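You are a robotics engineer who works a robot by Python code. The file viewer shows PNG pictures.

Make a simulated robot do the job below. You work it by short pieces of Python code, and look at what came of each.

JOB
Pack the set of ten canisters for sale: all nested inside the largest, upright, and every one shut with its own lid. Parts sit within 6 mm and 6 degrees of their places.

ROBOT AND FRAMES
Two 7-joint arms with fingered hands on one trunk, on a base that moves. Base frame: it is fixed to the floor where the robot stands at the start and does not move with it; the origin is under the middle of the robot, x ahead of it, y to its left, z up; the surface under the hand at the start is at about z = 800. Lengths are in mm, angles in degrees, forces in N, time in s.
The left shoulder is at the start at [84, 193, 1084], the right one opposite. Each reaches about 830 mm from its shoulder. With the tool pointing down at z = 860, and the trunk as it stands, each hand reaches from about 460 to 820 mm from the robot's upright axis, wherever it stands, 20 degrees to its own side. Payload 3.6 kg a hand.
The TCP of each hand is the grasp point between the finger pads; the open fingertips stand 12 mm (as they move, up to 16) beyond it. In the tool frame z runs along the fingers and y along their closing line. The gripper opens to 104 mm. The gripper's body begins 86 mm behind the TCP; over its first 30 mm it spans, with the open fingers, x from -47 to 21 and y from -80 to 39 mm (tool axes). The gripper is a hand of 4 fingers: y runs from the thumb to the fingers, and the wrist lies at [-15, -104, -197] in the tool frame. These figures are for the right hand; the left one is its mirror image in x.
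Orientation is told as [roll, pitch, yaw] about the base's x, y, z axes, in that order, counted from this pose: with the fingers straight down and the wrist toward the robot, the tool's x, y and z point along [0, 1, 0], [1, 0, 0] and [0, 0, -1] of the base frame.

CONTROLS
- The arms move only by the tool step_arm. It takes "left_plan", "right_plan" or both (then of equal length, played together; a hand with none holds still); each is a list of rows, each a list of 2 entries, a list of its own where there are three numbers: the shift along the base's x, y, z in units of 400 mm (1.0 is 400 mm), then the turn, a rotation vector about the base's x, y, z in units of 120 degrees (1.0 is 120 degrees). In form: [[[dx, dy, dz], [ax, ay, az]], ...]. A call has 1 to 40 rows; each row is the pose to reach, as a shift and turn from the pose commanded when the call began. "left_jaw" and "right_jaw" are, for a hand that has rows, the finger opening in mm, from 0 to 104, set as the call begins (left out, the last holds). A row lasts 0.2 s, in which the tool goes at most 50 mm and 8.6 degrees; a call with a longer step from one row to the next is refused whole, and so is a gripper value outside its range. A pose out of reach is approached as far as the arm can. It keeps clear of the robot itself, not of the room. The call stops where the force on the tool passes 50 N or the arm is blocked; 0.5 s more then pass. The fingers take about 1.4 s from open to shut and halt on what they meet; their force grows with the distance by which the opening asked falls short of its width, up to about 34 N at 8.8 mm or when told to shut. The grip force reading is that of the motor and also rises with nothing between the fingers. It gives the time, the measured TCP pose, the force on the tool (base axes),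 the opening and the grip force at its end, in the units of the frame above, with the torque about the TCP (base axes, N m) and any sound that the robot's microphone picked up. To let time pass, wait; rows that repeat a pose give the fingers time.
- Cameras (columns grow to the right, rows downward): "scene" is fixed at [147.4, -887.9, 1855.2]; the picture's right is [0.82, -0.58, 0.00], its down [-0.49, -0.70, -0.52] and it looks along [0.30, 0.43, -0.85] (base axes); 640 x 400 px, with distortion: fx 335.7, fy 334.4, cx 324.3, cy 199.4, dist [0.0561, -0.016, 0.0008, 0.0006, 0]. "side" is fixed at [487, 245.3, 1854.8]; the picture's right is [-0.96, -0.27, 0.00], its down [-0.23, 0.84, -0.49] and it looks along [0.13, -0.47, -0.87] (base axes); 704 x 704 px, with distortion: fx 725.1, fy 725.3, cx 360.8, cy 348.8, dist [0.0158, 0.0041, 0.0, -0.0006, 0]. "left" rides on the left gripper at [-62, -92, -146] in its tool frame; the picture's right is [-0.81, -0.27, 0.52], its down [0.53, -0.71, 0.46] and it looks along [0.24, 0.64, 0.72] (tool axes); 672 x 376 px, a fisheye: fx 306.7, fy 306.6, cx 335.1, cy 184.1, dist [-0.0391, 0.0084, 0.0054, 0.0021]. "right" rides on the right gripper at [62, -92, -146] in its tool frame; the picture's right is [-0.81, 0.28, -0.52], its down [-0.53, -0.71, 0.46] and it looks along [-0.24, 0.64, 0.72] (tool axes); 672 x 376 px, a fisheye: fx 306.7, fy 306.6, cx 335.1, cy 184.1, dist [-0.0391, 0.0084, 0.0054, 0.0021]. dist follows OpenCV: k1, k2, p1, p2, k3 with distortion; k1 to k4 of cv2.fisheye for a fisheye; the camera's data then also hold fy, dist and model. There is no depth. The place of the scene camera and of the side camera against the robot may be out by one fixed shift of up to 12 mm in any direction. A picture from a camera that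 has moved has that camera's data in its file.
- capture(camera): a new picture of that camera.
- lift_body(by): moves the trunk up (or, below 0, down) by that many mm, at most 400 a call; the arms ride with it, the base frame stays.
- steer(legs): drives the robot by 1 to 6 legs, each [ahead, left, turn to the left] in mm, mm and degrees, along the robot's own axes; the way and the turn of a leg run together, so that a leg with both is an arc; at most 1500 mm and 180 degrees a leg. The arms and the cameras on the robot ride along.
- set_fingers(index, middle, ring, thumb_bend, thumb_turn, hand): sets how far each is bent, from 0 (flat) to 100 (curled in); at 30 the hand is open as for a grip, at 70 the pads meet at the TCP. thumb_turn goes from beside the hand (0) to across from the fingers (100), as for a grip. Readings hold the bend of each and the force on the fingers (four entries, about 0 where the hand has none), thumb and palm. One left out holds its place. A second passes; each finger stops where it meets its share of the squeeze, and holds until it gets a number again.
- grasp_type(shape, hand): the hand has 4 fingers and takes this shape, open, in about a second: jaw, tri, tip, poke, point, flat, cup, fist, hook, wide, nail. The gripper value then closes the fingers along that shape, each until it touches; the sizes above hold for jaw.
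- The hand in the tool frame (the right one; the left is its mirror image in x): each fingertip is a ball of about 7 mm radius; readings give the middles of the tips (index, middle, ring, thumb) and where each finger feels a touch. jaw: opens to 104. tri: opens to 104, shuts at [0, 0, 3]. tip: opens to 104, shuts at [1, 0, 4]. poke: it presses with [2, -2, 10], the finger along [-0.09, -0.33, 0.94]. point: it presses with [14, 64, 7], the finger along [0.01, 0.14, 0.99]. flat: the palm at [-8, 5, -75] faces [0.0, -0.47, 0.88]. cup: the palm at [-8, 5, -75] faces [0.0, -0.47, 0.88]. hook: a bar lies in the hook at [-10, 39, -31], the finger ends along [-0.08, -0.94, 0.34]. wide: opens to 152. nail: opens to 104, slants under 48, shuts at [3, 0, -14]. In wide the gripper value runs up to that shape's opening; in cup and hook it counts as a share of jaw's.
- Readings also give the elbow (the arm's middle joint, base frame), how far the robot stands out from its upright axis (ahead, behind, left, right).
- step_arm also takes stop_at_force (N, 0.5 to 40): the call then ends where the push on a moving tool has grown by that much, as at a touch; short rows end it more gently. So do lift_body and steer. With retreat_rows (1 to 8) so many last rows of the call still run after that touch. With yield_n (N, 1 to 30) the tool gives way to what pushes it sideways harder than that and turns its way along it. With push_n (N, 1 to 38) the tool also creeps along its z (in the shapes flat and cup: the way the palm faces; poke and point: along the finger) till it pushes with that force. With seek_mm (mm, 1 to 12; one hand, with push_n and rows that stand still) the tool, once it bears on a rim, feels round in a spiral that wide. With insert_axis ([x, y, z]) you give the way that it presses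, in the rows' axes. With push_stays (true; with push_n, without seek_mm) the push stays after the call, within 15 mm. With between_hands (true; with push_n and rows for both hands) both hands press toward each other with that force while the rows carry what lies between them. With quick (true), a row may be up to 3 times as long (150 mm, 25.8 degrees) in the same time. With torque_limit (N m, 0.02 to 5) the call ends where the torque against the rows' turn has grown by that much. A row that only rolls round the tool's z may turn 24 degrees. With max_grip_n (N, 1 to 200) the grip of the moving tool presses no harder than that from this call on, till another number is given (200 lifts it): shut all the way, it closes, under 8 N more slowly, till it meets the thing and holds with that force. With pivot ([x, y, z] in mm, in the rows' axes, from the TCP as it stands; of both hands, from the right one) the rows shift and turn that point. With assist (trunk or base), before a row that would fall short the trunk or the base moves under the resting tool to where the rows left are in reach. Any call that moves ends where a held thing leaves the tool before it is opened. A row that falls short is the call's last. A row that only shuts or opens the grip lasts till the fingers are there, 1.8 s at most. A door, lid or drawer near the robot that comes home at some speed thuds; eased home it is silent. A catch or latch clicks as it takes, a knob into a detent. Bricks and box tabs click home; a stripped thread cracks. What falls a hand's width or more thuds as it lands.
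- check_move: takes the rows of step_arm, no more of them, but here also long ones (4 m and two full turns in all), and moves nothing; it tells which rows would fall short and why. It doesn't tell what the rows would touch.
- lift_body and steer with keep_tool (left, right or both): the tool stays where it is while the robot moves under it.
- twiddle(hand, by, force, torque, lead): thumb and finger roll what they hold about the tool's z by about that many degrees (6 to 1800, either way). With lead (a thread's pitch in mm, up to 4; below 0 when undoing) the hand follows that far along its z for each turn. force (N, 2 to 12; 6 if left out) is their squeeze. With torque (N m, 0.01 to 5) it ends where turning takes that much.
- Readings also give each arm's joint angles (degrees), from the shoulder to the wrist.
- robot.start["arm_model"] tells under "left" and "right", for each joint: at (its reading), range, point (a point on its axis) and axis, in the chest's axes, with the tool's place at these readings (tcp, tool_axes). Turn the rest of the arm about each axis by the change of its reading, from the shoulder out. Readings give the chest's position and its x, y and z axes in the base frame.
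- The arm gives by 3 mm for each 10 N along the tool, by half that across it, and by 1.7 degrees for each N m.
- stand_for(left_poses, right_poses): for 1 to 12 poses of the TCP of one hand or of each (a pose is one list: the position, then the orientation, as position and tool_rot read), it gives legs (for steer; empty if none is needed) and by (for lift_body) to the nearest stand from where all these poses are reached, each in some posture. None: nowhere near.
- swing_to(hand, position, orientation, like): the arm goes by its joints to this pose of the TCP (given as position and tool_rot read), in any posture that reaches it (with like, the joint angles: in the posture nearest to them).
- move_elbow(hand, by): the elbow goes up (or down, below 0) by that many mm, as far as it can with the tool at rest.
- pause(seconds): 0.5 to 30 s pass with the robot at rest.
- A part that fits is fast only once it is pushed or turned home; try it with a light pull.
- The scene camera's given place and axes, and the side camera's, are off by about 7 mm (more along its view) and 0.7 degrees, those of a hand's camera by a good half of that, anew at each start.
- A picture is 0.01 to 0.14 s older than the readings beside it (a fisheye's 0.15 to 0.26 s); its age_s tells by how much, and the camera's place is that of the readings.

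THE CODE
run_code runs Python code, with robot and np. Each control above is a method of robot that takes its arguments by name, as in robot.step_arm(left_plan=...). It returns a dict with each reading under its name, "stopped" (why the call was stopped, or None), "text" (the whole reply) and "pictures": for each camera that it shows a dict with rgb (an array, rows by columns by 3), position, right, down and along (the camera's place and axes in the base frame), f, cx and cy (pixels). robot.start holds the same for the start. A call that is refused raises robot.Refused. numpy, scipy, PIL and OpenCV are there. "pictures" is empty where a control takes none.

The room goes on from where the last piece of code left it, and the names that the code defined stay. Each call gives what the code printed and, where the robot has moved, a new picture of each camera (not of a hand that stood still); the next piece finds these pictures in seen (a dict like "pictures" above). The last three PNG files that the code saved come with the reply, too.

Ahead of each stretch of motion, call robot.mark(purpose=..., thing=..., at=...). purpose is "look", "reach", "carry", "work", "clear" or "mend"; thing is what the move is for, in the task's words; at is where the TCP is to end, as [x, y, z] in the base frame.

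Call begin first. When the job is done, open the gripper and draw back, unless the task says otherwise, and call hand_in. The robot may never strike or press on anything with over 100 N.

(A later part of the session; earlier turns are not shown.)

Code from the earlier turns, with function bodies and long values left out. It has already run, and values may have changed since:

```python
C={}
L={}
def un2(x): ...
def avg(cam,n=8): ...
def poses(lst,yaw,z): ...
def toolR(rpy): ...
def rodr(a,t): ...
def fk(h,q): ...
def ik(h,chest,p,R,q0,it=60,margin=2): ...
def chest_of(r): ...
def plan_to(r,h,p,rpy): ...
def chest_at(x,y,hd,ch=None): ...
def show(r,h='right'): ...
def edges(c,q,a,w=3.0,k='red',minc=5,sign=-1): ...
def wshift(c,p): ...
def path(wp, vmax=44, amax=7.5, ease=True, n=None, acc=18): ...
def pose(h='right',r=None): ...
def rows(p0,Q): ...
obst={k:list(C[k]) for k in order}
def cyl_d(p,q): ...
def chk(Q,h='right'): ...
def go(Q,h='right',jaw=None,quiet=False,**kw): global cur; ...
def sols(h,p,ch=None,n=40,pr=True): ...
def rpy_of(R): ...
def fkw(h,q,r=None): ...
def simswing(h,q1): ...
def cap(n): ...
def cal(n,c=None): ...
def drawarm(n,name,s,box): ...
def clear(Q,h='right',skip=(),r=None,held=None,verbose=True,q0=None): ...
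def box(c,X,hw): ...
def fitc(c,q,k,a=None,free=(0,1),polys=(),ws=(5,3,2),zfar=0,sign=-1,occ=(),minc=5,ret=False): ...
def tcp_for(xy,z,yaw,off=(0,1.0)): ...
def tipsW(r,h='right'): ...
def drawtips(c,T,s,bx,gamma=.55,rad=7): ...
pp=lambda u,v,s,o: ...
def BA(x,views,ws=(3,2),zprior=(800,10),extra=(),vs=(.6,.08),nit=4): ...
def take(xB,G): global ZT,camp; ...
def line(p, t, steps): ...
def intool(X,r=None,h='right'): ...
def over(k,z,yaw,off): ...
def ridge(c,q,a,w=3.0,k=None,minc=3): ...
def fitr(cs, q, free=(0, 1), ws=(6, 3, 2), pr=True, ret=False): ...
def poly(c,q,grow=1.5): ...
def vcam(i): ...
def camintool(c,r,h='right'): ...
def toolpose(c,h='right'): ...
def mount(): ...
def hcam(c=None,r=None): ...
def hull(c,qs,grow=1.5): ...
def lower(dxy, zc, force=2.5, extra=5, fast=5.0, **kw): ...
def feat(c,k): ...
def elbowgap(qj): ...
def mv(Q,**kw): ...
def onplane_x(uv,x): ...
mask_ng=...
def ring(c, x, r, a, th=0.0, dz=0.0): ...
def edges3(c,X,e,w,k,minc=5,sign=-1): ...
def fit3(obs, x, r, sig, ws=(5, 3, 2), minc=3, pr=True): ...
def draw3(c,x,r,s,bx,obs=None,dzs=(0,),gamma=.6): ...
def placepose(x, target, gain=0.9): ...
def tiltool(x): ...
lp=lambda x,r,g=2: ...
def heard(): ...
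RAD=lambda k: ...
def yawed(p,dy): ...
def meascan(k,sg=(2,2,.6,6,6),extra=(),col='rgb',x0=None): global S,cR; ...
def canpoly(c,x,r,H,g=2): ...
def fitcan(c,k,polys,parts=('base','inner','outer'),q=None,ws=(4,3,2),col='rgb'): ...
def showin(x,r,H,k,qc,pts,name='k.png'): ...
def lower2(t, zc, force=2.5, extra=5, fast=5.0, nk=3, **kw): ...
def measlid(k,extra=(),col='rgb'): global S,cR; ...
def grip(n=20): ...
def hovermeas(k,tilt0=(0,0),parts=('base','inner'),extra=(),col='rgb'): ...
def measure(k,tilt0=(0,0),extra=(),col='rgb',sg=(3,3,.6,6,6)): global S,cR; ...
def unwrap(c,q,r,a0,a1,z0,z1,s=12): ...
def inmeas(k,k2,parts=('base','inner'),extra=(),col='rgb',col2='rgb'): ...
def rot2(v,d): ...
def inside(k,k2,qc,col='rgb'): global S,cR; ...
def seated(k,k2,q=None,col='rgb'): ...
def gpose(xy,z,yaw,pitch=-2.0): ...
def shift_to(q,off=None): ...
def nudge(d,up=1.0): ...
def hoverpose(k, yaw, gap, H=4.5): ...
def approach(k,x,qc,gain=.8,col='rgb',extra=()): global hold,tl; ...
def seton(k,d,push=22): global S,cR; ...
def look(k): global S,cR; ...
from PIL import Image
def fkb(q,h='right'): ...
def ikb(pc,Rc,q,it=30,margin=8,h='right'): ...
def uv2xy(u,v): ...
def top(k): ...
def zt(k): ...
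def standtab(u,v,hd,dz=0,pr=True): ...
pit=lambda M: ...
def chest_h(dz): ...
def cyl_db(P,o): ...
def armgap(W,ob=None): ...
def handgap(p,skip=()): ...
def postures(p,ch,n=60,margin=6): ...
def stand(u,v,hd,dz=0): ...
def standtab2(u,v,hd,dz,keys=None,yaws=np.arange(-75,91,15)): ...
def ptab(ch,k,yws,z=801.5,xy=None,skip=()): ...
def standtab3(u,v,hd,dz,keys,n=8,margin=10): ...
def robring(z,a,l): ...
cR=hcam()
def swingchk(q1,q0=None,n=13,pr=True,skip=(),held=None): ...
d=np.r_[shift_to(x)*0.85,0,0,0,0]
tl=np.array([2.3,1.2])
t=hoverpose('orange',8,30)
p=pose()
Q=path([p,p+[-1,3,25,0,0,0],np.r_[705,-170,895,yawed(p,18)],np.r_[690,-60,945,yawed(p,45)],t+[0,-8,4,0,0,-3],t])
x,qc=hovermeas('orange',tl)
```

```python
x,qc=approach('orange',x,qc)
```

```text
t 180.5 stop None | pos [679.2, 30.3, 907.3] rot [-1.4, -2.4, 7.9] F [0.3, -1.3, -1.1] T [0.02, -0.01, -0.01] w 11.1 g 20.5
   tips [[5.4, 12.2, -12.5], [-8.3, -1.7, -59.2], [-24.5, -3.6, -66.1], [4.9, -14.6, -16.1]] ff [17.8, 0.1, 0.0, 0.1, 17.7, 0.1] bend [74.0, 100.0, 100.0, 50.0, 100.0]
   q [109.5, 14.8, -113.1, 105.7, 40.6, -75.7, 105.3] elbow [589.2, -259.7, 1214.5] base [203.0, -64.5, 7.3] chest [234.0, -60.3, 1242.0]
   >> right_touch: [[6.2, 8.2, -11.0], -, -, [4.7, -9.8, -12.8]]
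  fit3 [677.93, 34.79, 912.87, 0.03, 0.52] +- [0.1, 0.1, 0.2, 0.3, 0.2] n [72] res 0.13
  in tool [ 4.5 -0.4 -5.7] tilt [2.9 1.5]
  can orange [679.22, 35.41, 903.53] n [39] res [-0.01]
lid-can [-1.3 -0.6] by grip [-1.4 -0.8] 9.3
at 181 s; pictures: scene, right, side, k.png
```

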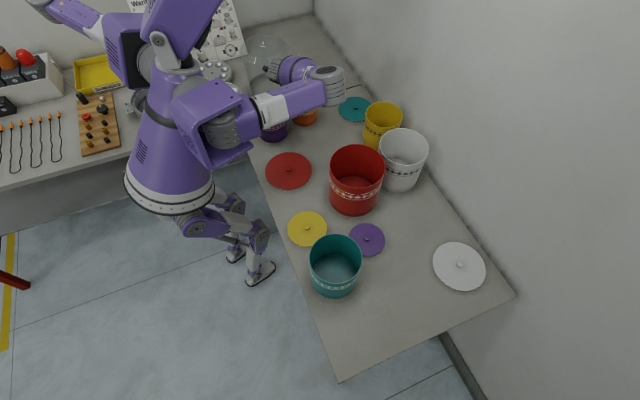

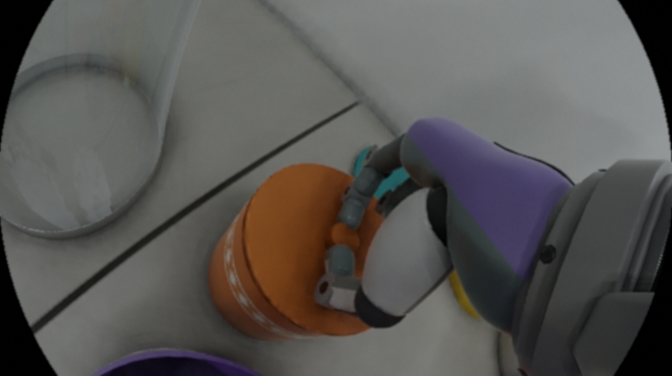

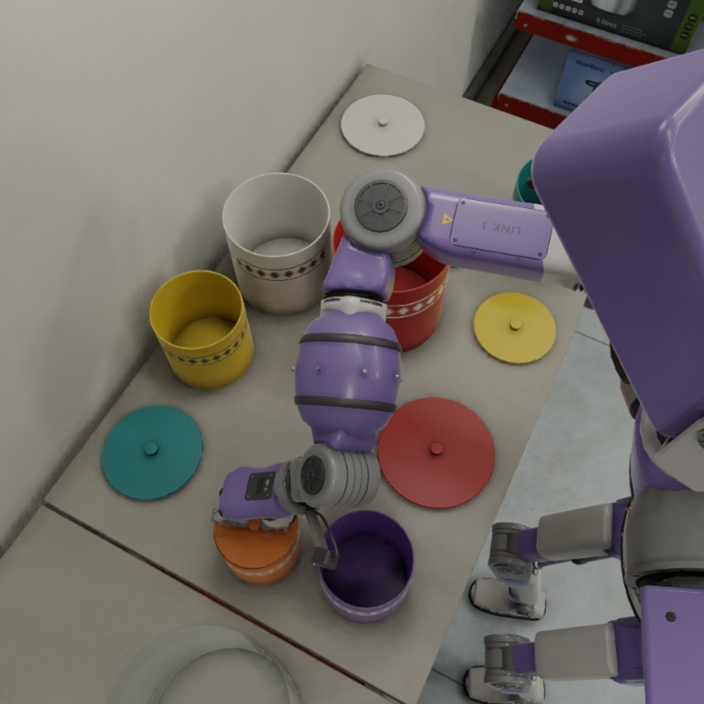

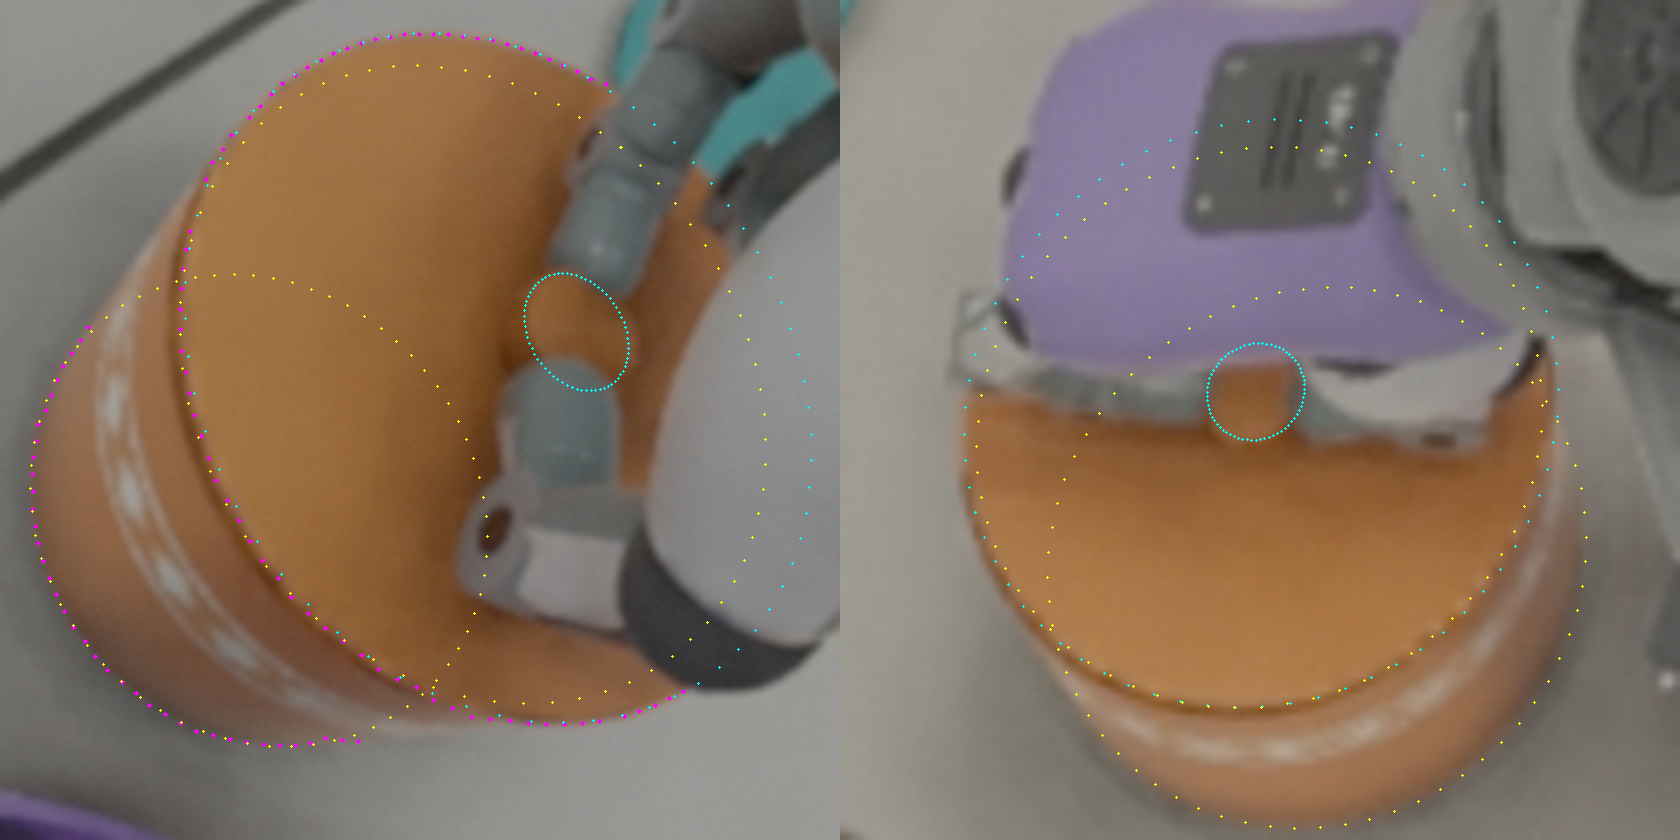

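```python
hold=intool(x); tl=tiltool(x); C['orange'][:2]=qc[:2]
ok=seton('orange',np.array([1.4,0.7])); print('snap',ok)
```

```text
t 182.6 stop stopped in row 8 (right hand): the force on the tool changed by as much as was asked; the commanded pose now lies on the row's line, as far along as the tool got | pos [682.0, 30.0, 901.1] rot [-1.4, -2.4, 7.9] F [0.8, 0.9, 1.2] T [-0.03, 0.03, 0.0] w 11.1 g 20.1
   tips [[5.4, 12.2, -12.5], [-8.3, -1.7, -59.2], [-24.5, -3.6, -66.1], [6.5, -15.2, -15.5]] ff [17.7, 0.0, 0.0, 0.1, 18.1, 0.0] bend [74.0, 100.0, 100.0, 50.0, 100.0]
   q [108.6, 14.7, -113.2, 104.7, 39.8, -75.1, 105.1] elbow [589.0, -261.9, 1209.4] base [203.0, -64.5, 7.3] chest [234.0, -60.3, 1242.0]
   >> right_touch: [[6.2, 7.7, -11.6], -, -, [5.9, -9.5, -12.1]]
  lid top over rim at touch 3.3
t 183.9 stop None | pos [681.9, 30.8, 898.0] rot [-1.0, -2.6, 7.8] F [-4.4, -3.4, 21.1] T [0.13, 0.11, -0.09] w 12.5 g 19.6
   tips [[5.4, 13.3, -13.8], [-8.3, -1.7, -59.2], [-24.5, -3.6, -66.1], [6.0, -15.8, -15.9]] ff [26.1, 0.0, 0.1, 0.0, 36.7, 0.1] bend [74.0, 100.0, 100.0, 50.0, 100.0]
   q [107.8, 14.8, -113.2, 104.2, 38.8, -74.8, 105.3] elbow [588.4, -260.0, 1200.7] base [202.9, -64.5, 7.3] chest [231.3, -57.8, 1242.3]
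   >> left_mean force: [-0.21, 0.07, 0.22]
   >> right_mean force: [-3.4, -2.55, 15.14]
   >> right_touch: [[6.4, 8.9, -10.8], -, -, [4.6, -11.6, -9.7]]
   >> heard: snap
snap True
at 184 s; pictures: scene, right, side, k.png
```

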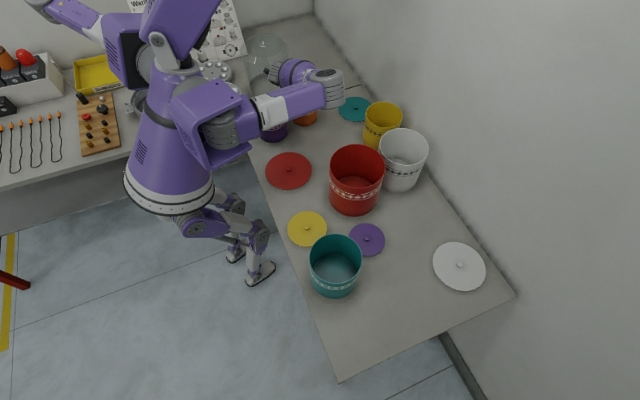

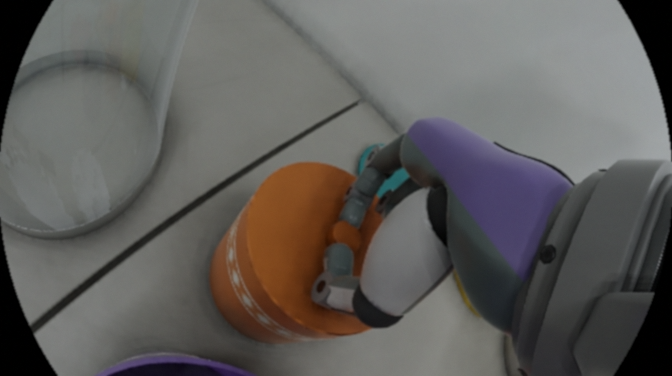

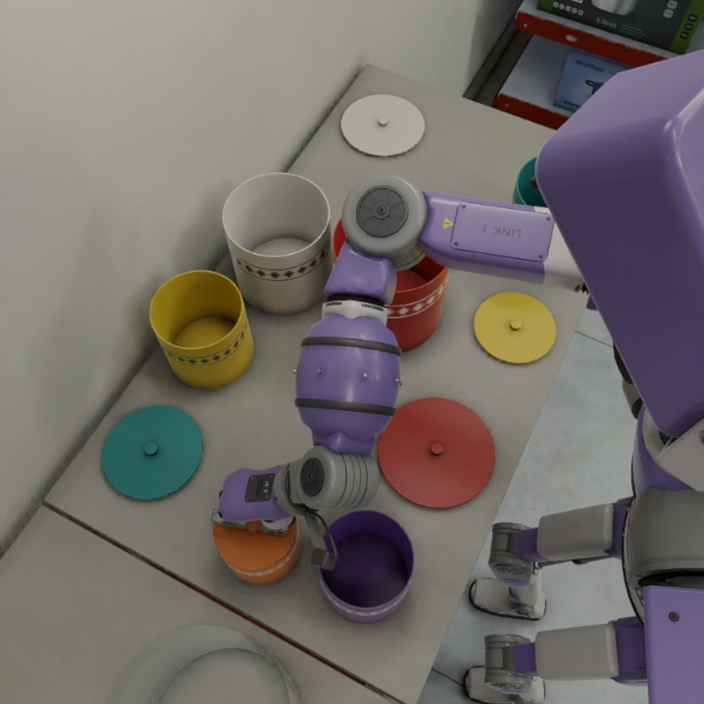

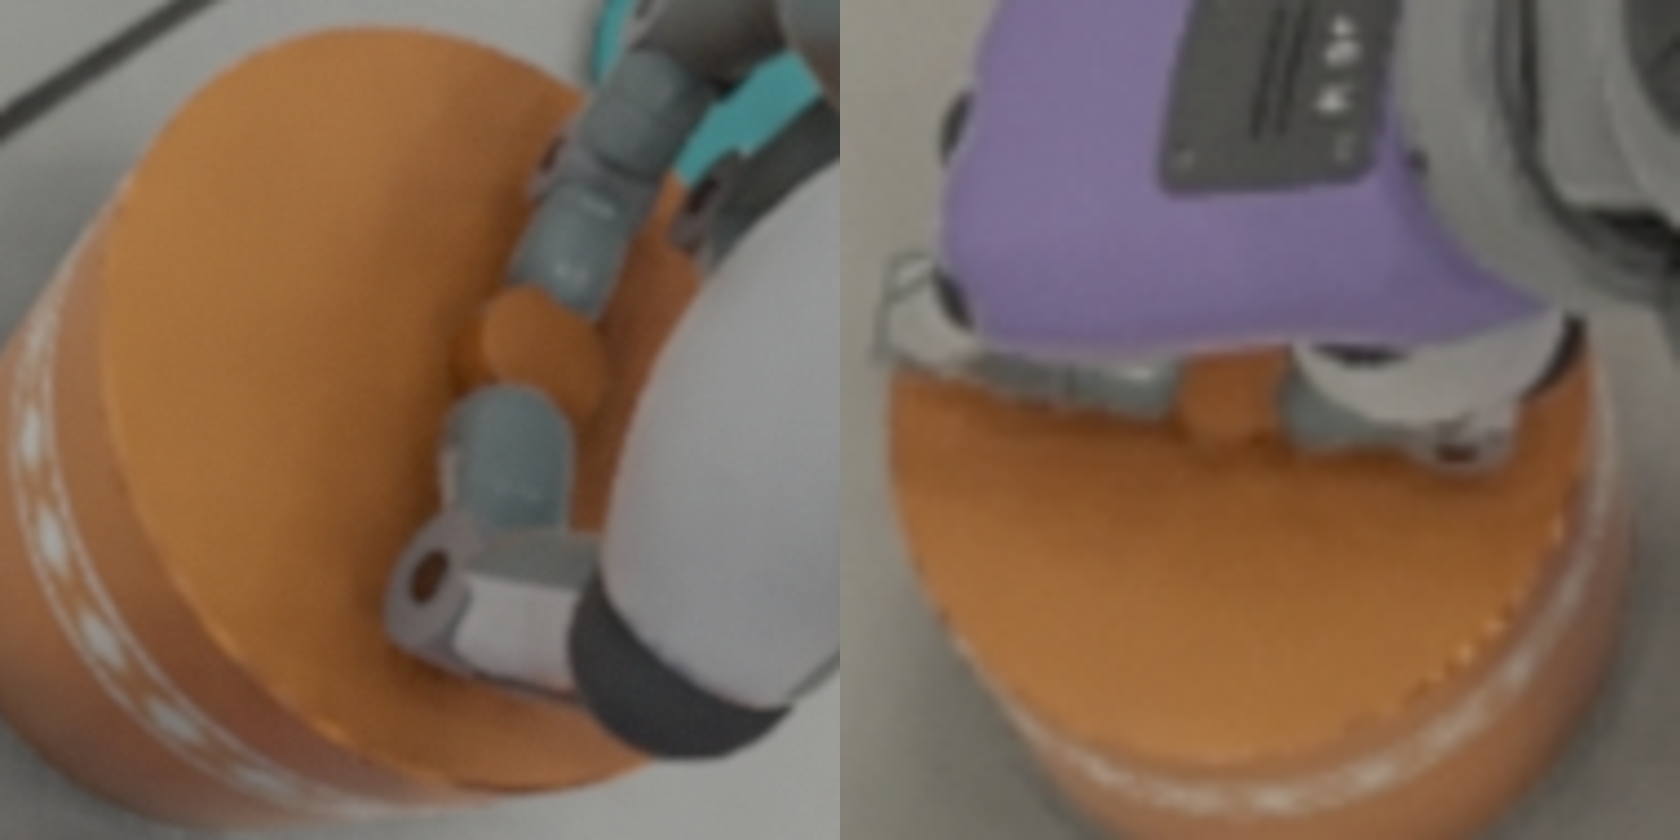

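```python
p=pose(); yaw_pick=p[5]
robot.mark(purpose='carry',thing='shut orange canister into the purple canister',at=[528.,38.,901.])
mv([p+[0,0,d,0,0,0] for d in (6,12,18,24,28,28)])
x,r,H,b,ob=meascan('orange')
Image.fromarray(cR['rgb']).resize((1344,752),Image.LANCZOS).save('k.png')
```

```text
t 185.4 stop None | pos [683.3, 30.0, 917.0] rot [-1.5, -2.3, 8.0] F [0.3, 0.6, -4.2] T [-0.03, 0.01, 0.02] w 11.2 g 19.9
   tips [[6.1, 13.2, -13.5], [-8.3, -1.7, -59.2], [-24.5, -3.6, -66.1], [3.3, -15.6, -15.1]] ff [18.0, 0.0, 0.1, 0.0, 18.0, 0.0] bend [74.0, 100.0, 100.0, 50.0, 100.0]
   q [109.6, 15.6, -111.4, 106.0, 41.1, -76.5, 103.6] elbow [588.5, -267.3, 1215.2] base [203.0, -64.5, 7.3] chest [233.2, -58.7, 1242.9]
   >> right_touch: [[5.0, 9.6, -11.6], -, -, [3.7, -9.9, -12.7]]
  fit3 [681.73, 33.63, 922.67, -0.85, 0.24] +- [0.1, 0.1, 0.1, 0.1, 0.1] n [72, 50] res 0.16
  in tool [ 3.7 -0.8 -5.8] tilt [2.7 0.7] bottom [681.3  32.1 820.4]
at 186 s; pictures: scene, right, side, k.png
```

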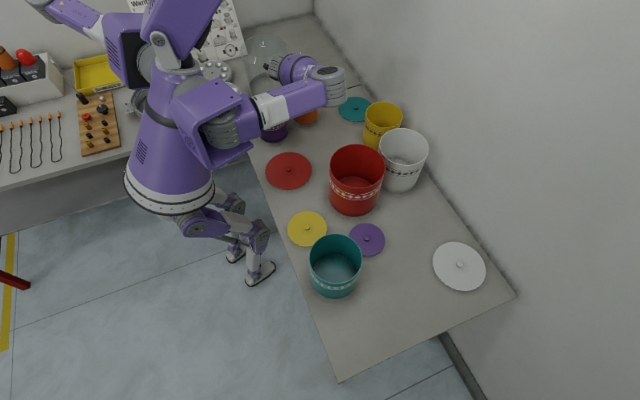

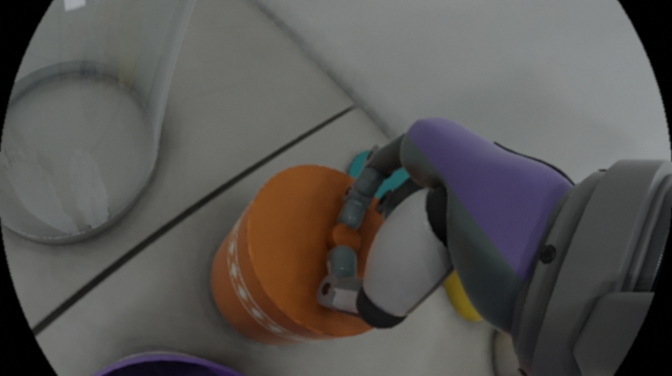

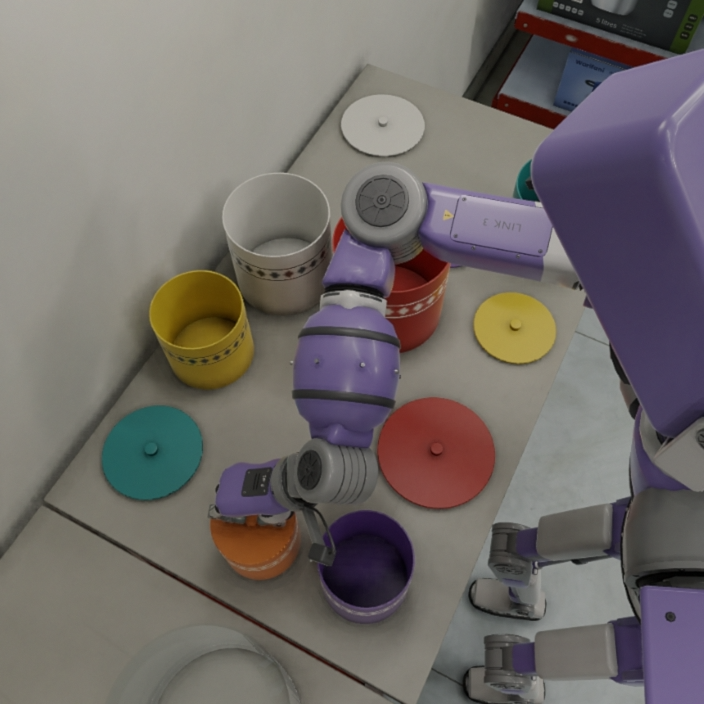

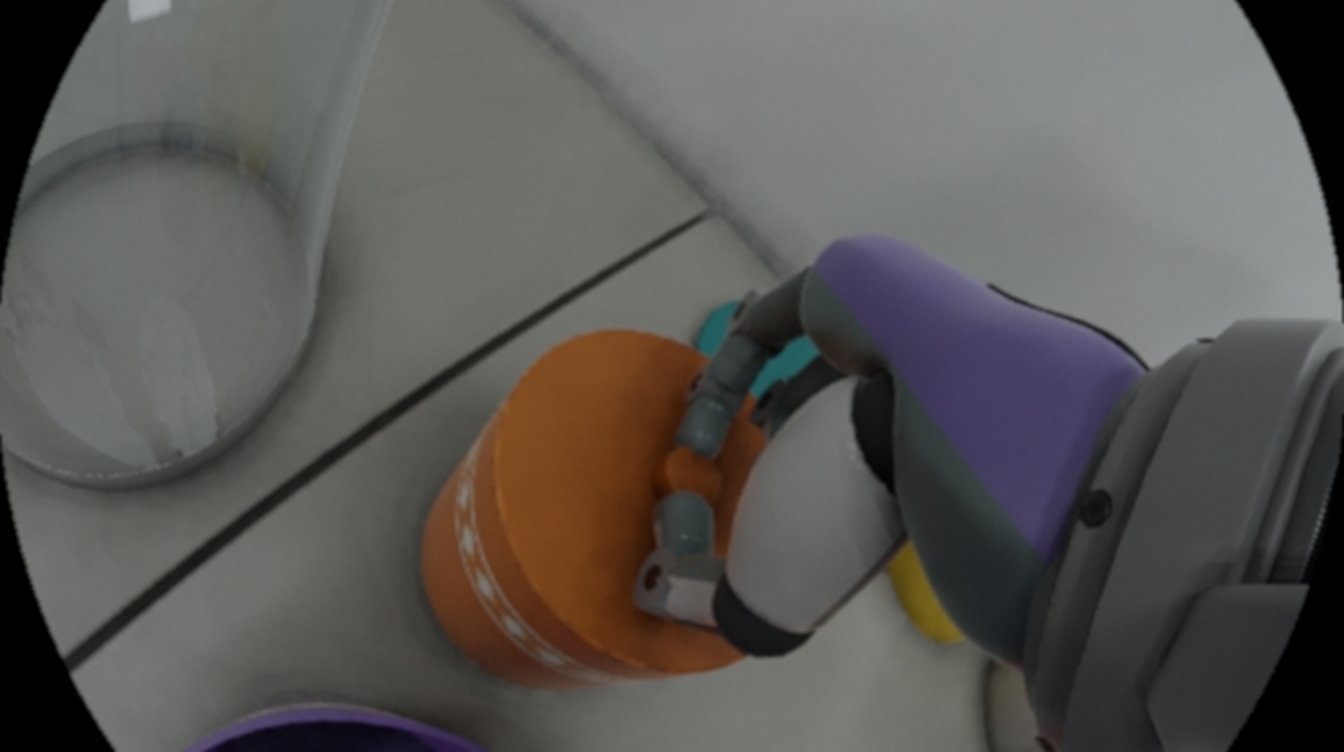

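```python
hold=intool(x); tl=tiltool(x); p=pose(); obst.pop('orange',None)
t=hoverpose('purple',35,24,H=H); print(t)
Q=path([p,np.r_[p[:2]+[-3,0],1000,yawed(p,5)],np.r_[p[:2]+[-35,1],1046,yawed(p,12)],np.r_[t[:2]+[30,0],1047,yawed(t,-4)],t],acc=15)
w=clear(Q,held=(56,97)); print(np.round(Q[:,:3])); chk(Q)
clear(np.vstack([Q,[t-[0,0,d,0,0,0] for d in (45,90,139)]]),skip=['purple'])
txt=robot.check_move(right_plan=rows(pose(),np.vstack([Q,[t-[0,0,d,0,0,0] for d in (45,90,139)]])))['text']; print(txt[:200])
if 'every row is in reach' in txt and w['held'][0]>15:
    mv(Q); x,H,qc=inmeas('orange','purple')
```

```text
[ 531.3   37.3 1041.    -0.7   -2.7   35. ]
rows 9 ikerr 0.3 {'hand': (54, 'purple', 0), 'fore': (151, 'purple', 0), 'upper': (194, 'red', 0), 'held': (20, 'purple', 3)} q [ 124.   20. -101.  138.   53.  -80.   98.] elbow [ 581. -286. 1297.]
[[ 683.   30.  931.]
 [ 683.   30.  958.]
 [ 681.   30.  997.]
 [ 666.   30. 1033.]
 [ 631.   32. 1046.]
 [ 591.   36. 1047.]
 [ 561.   37. 1047.]
 [ 541.   37. 1044.]
 [ 531.   37. 1041.]]
check: every row is in reach
rows 12 ikerr 0.3 {'fore': (129, 'purple', 11), 'upper': (177, 'red', 11), 'hand': (101, 'jar', 0)} q [ 107.   16. -119.  131.   26.  -77.  104.] elbow [ 587. -267. 1200.]
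every row is in reach
right fingertips at the last pose, as now bent (base frame): [[537.0, 50.0, 914.0], [531.0, 29.0, 960.0], [538.0, 13.0, 967.0], [516.0, 31.0, 915.0]]
t 187.7 stop None | pos [528.8, 36.1, 1040.3] rot [-0.6, -3.1, 35.0] F [-0.8, 0.2, -3.7] T [-0.01, -0.03, 0.0] w 11.1 g 20.3
   tips [[6.3, 12.0, -12.3], [-8.3, -1.7, -59.2], [-24.5, -3.6, -66.1], [4.5, -15.1, -15.1]] ff [17.7, 0.0, 0.1, 0.0, 17.9, 0.1] bend [74.0, 100.0, 100.0, 50.0, 100.0]
   q [124.3, 19.2, -101.0, 139.0, 52.3, -80.7, 98.9] elbow [580.4, -285.4, 1298.1] base [203.0, -64.5, 7.3] chest [233.1, -58.8, 1243.1]
   >> right_touch: [[6.0, 8.3, -12.5], -, -, [5.9, -9.8, -11.5]]
  fit3 [524.97, 39.5, 1045.82, 1.68, 0.6] +- [0.1, 0.1, 0.1, 0.1, 0.0] n [69, 50] res 0.14
  in tool [ 4.9 -0.9 -5.6] tilt [2.6 2.3] bottom [523.9  42.5 943.6]
  can purple [523.84, 36.7, 920.47] n [32, 32] res [-0.47, 0.06]
  can purple [522.96, 36.8, 920.47] n [34] res [0.11]
  can purple [524.1, 36.62, 920.47] n [30] res [-0.11]
  bottom-can [0.1 5.8] gap 23.1
at 188 s; pictures: scene, right, side, k.png
```

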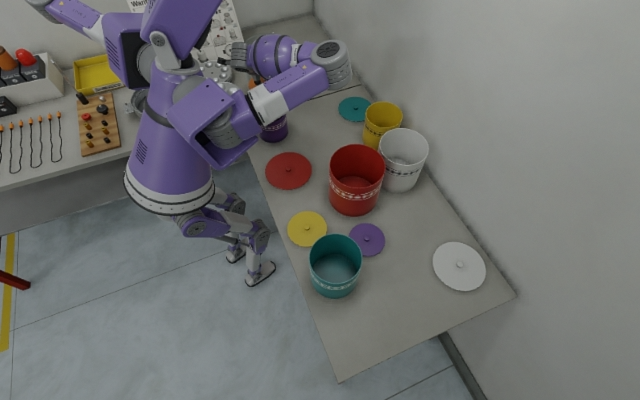

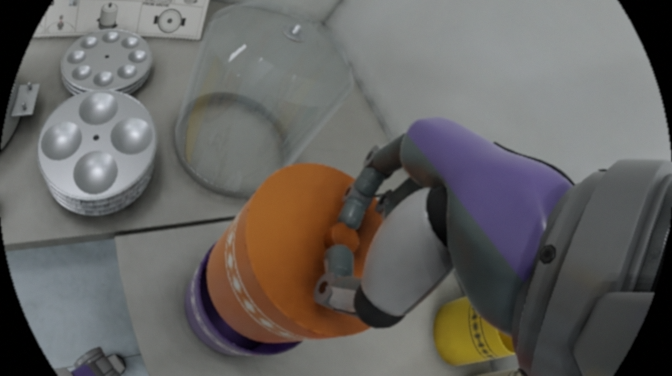

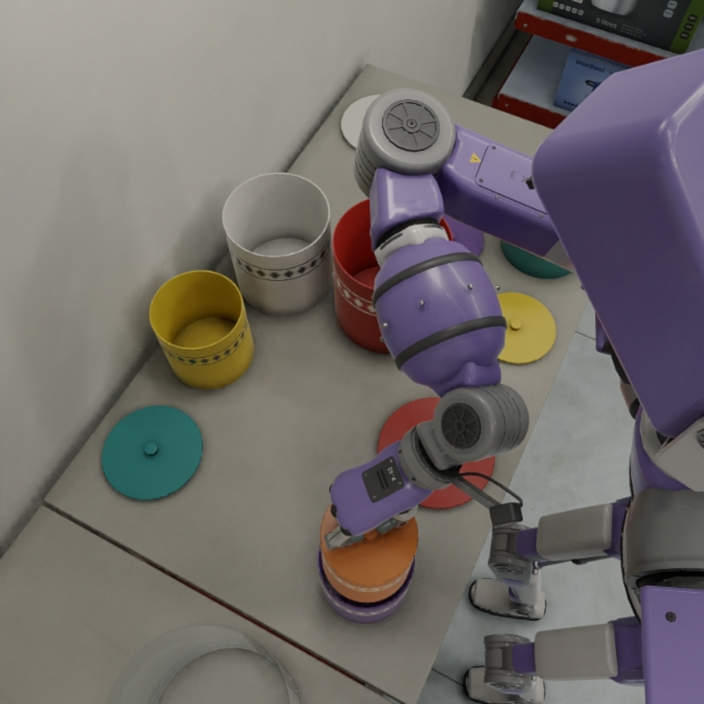

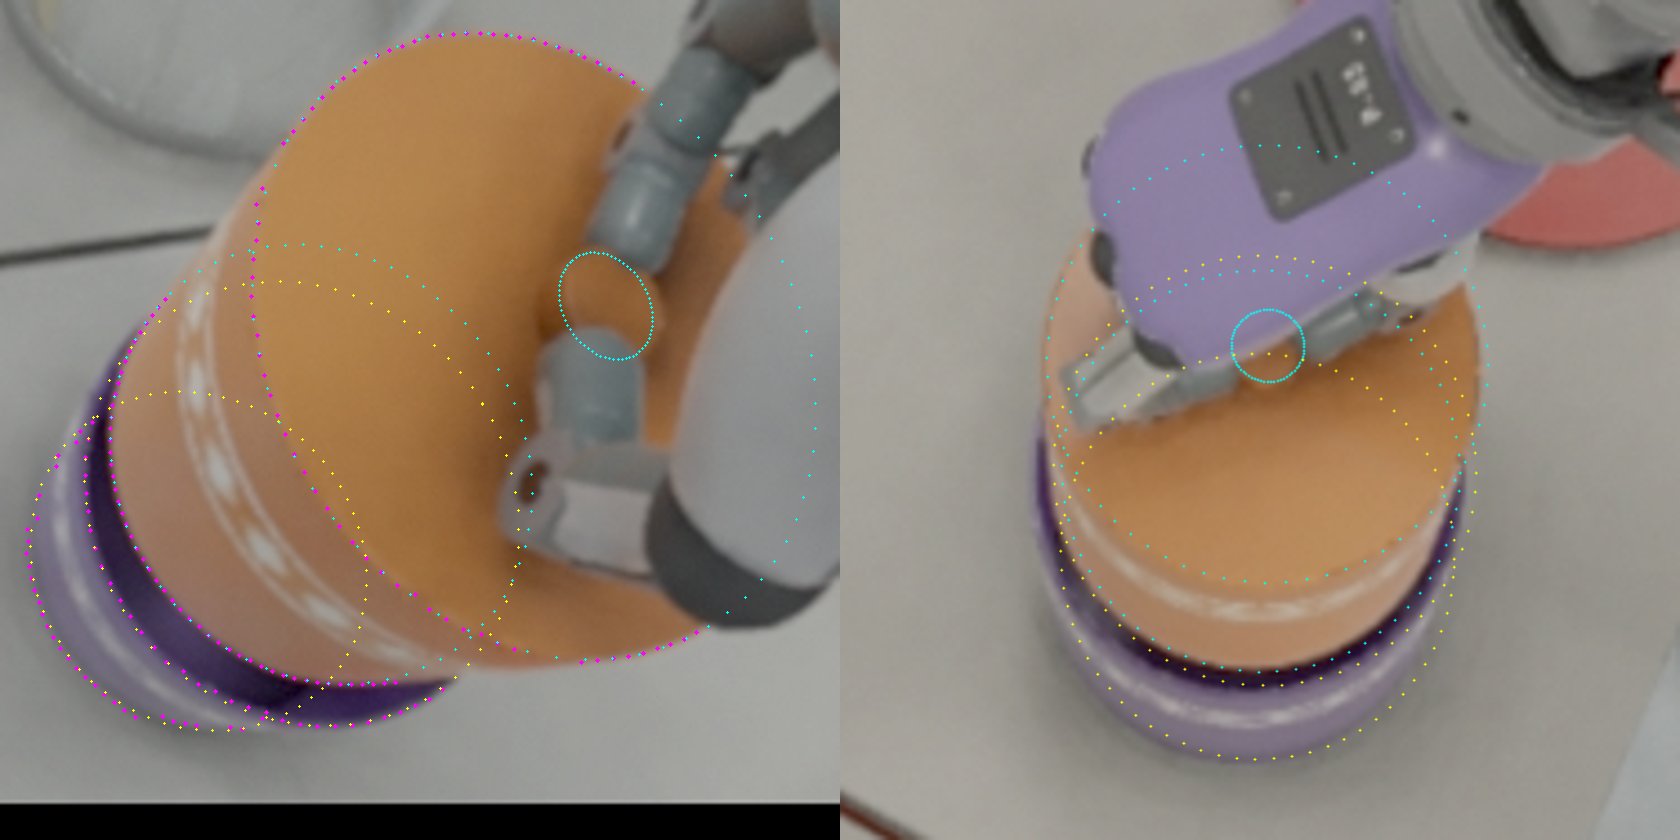

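```python
hold=intool(x); tl=tiltool(x)
t=placepose(x,[qc[0]-1.0,qc[1],ZT+2.3+H]); print(t)
def lowerto(t,z,force=2.5,nk=3,step=5.0):
    p=pose(); n=int(np.ceil((p[2]-z)/step)); zz=np.linspace(p[2],z,n+1)[1:]; k=np.clip(np.arange(1,n+1)/nk,0,1)
    Q=p+np.outer(k,t-p); Q[:,2]=zz; return go(Q,stop_at_force=force)
def midmeas(k,k2,qc,col='rgb',col2='rgb',extra=()):
    x,r,ob=measure(k,tl,sg=(2,2,.5,1.5,1.5),col=col,extra=extra)
    qc,uv=fitcan(cR,k2,mask_ng+[lp(x,r,3)]+list(extra),('base',),q=qc,col=col2,ws=(6,4,3,2)); showin(x,r,0,k2,qc,np.vstack([uv,ob[0][2]]))
    print('  lid-can',x[:2]-qc[:2],'over rim',round(x[2]-qc[2],1)); return x,qc
r_=lowerto(t,t[2]+24)
x,qc=midmeas('orange','purple',qc)
```

```text
[526.7  33.2 902.7  -2.2  -2.7  35.1]
t 192.8 stop None | pos [527.9, 34.6, 925.6] rot [-2.2, -2.4, 35.0] F [-0.8, 0.0, -4.4] T [-0.03, -0.02, -0.02] w 10.4 g 19.6
   tips [[7.1, 12.2, -12.6], [-8.3, -1.7, -59.2], [-24.5, -3.6, -66.1], [8.0, -14.8, -15.0]] ff [18.1, 0.0, 0.0, 0.0, 18.0, 0.0] bend [74.0, 100.0, 100.0, 50.0, 100.0]
   q [111.2, 14.9, -116.3, 133.6, 31.0, -80.2, 103.8] elbow [588.3, -260.3, 1219.7] base [203.0, -64.5, 7.3] chest [234.7, -58.9, 1240.9]
   >> right_touch: [[9.3, 8.0, -11.0], -, -, [6.7, -10.2, -12.8]]
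  fit3 [521.5, 39.01, 934.63, -1.84, 1.67] +- [0.3, 0.1, 0.6, 0.5, 0.2] n [70] res 0.23
  in tool [ 6.9 -2.3 -9.4] tilt [4.8 1.6]
  can purple [525.59, 39.85, 920.47] n [32] res [0.02]
  lid-can [-4.1 -0.8] over rim 14.2
at 193 s; pictures: scene, right, side, k.png
```

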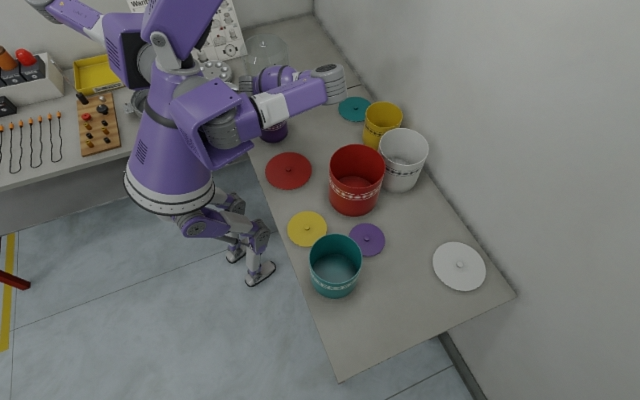

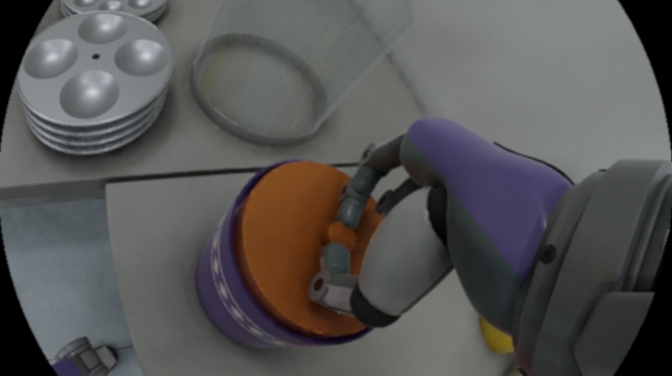

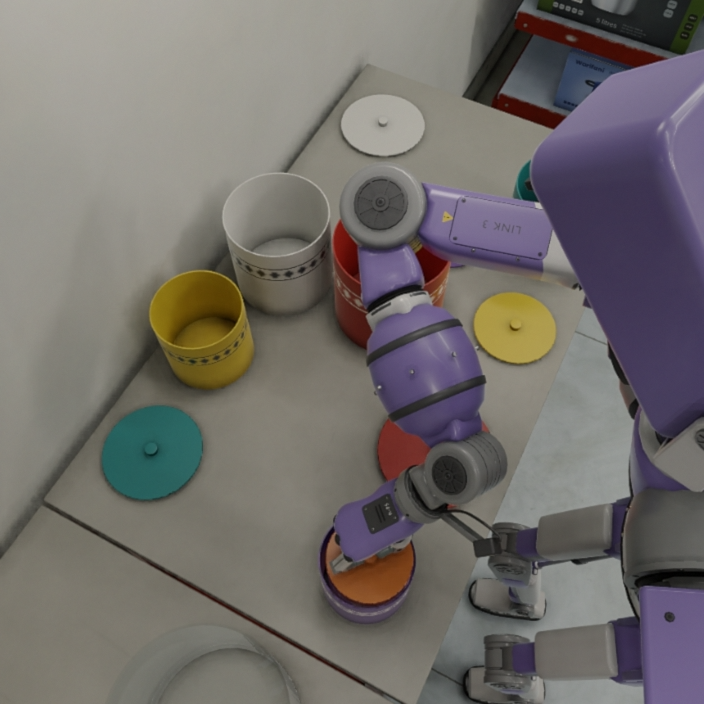

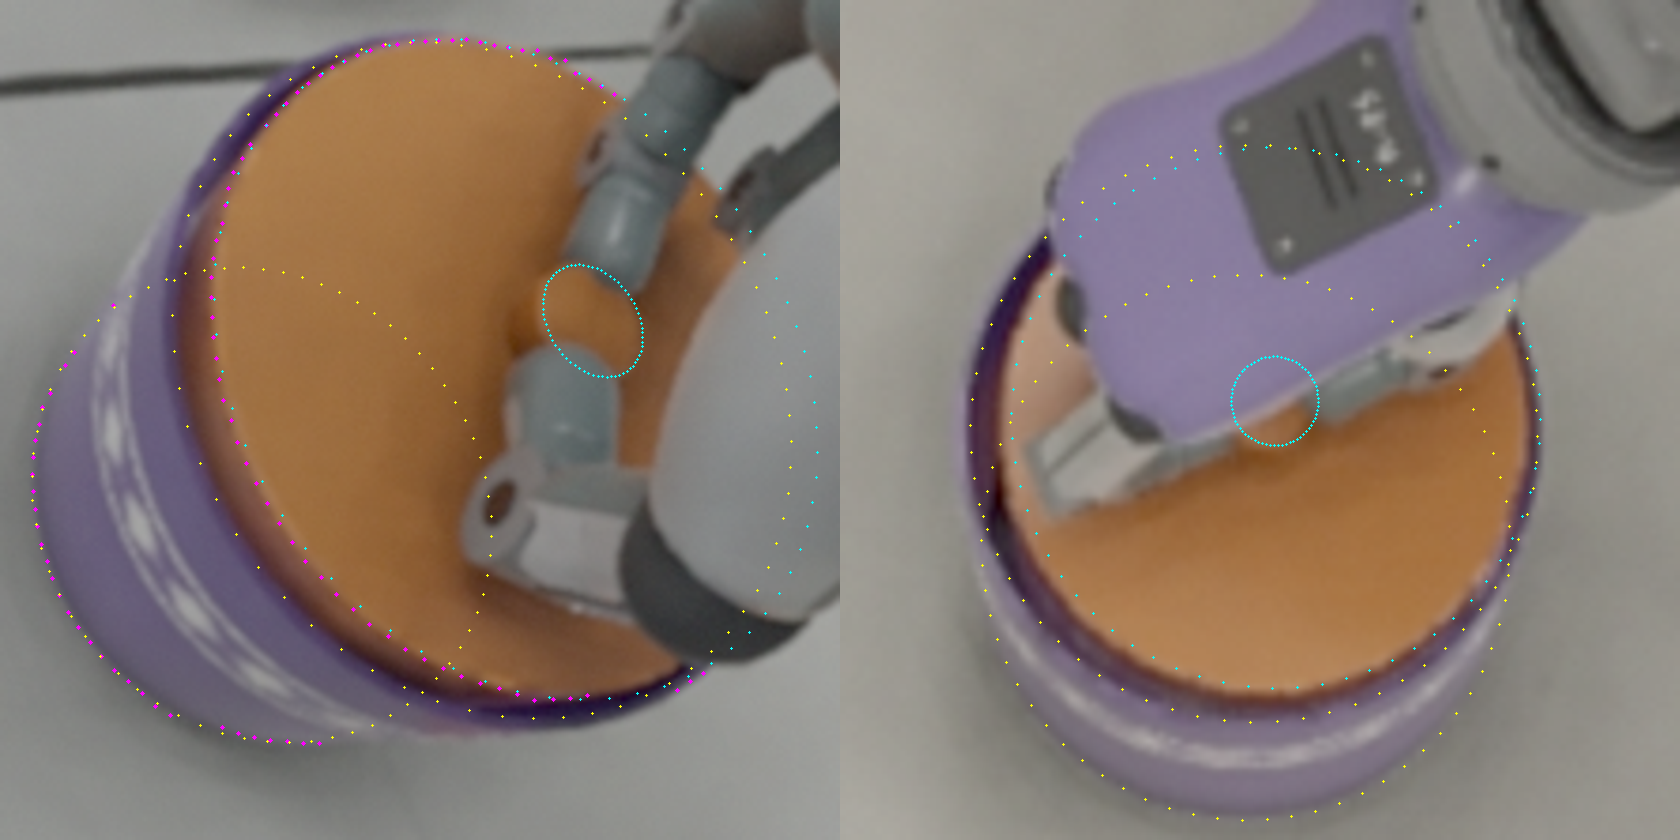

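```python
p=pose(); R=toolR(p[3:])
x,ob=fit3([(cR,'rgb',mask_ng,None,0,0)],np.r_[p[:3]+R@[7,-.9,-5.6],0,0],RAD('orange'),[3,3,.05,1,1],ws=(4,3,2)); print(intool(x),tiltool(x))
pl=mask_ng+[lp(x,RAD('orange'),1.5)]
q1,uv=fitcan(cR,'purple',pl,('base','inner'),q=qc,ws=(4,3,2)); q2,_=fitcan(cR,'purple',pl,('inner',),q=qc,ws=(4,3,2))
print(x[:2]-q1[:2],x[:2]-q2[:2]); showin(x,RAD('orange'),0,'purple',q1,np.vstack([uv,ob[0][2]]))
```

```text
fit3 [522.37, 39.62, 930.91, 0.73, 0.66] +- [0.1, 0.1, 0.1, 0.2, 0.2] n [73] res 0.18
[ 7.1 -1.4 -5.7] [2.5 3.2]
  can purple [525.7, 39.95, 920.47] n [35, 15] res [-0.1, 0.17]
  can purple [524.64, 41.15, 920.47] n [31] res [-0.05]
[-3.3 -0.3] [-2.3 -1.5]
at 193 s; pictures: k.png
```

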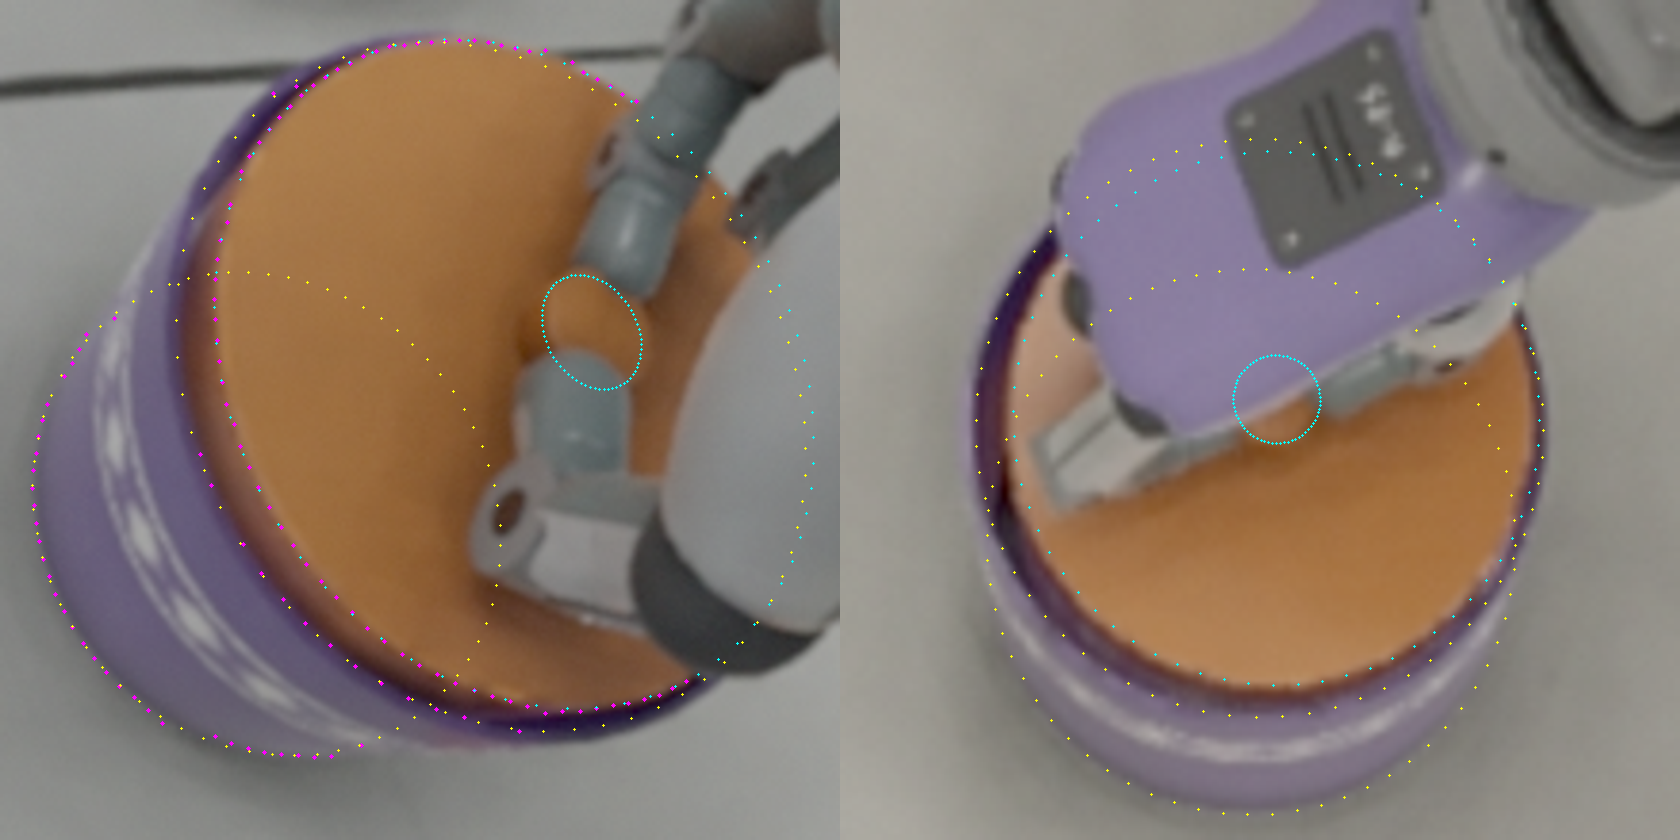

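```python
hold=intool(x); tl=tiltool(x); qc=q1
p=pose(); t=p.copy(); t[:2]+=[1.9,-0.4]; t[2]=ZT+2.3+H+hold[2]
lower2(t,t[2]+1,force=3.5)
x,qc=inside('orange','purple',qc)
```

```text
t 195.9 stop stopped in row 13 (right hand): the force on the tool changed by as much as was asked; the commanded pose now lies on the row's line, as far along as the tool got | pos [529.8, 34.5, 904.5] rot [-2.2, -2.4, 35.0] F [0.5, 0.6, -2.9] T [-0.01, -0.02, 0.0] w 10.4 g 20.1
   tips [[7.1, 12.2, -12.6], [-8.3, -1.7, -59.2], [-24.5, -3.6, -66.1], [8.0, -14.8, -15.0]] ff [18.4, 0.0, 0.1, 0.0, 18.5, 0.0] bend [74.0, 100.0, 100.0, 50.0, 100.0]
   q [108.2, 14.7, -118.8, 131.2, 27.1, -79.0, 104.1] elbow [587.2, -262.2, 1204.9] base [203.0, -64.5, 7.3] chest [233.9, -58.9, 1243.3]
   >> right_touch: [[8.3, 8.7, -10.7], -, -, [6.9, -9.5, -12.4]]
  fit3 [525.29, 39.55, 909.81, 0.0, 0.0] +- [0.3, 0.1, 0.0, 0.0, 0.0] n [19] res 0.08
  can purple [526.42, 39.95, 920.47] n [32] res [0.03]
  offset [-1.1 -0.4] by grip [-2.2 -0.4]
at 196 s; pictures: scene, right, side, k.png
```

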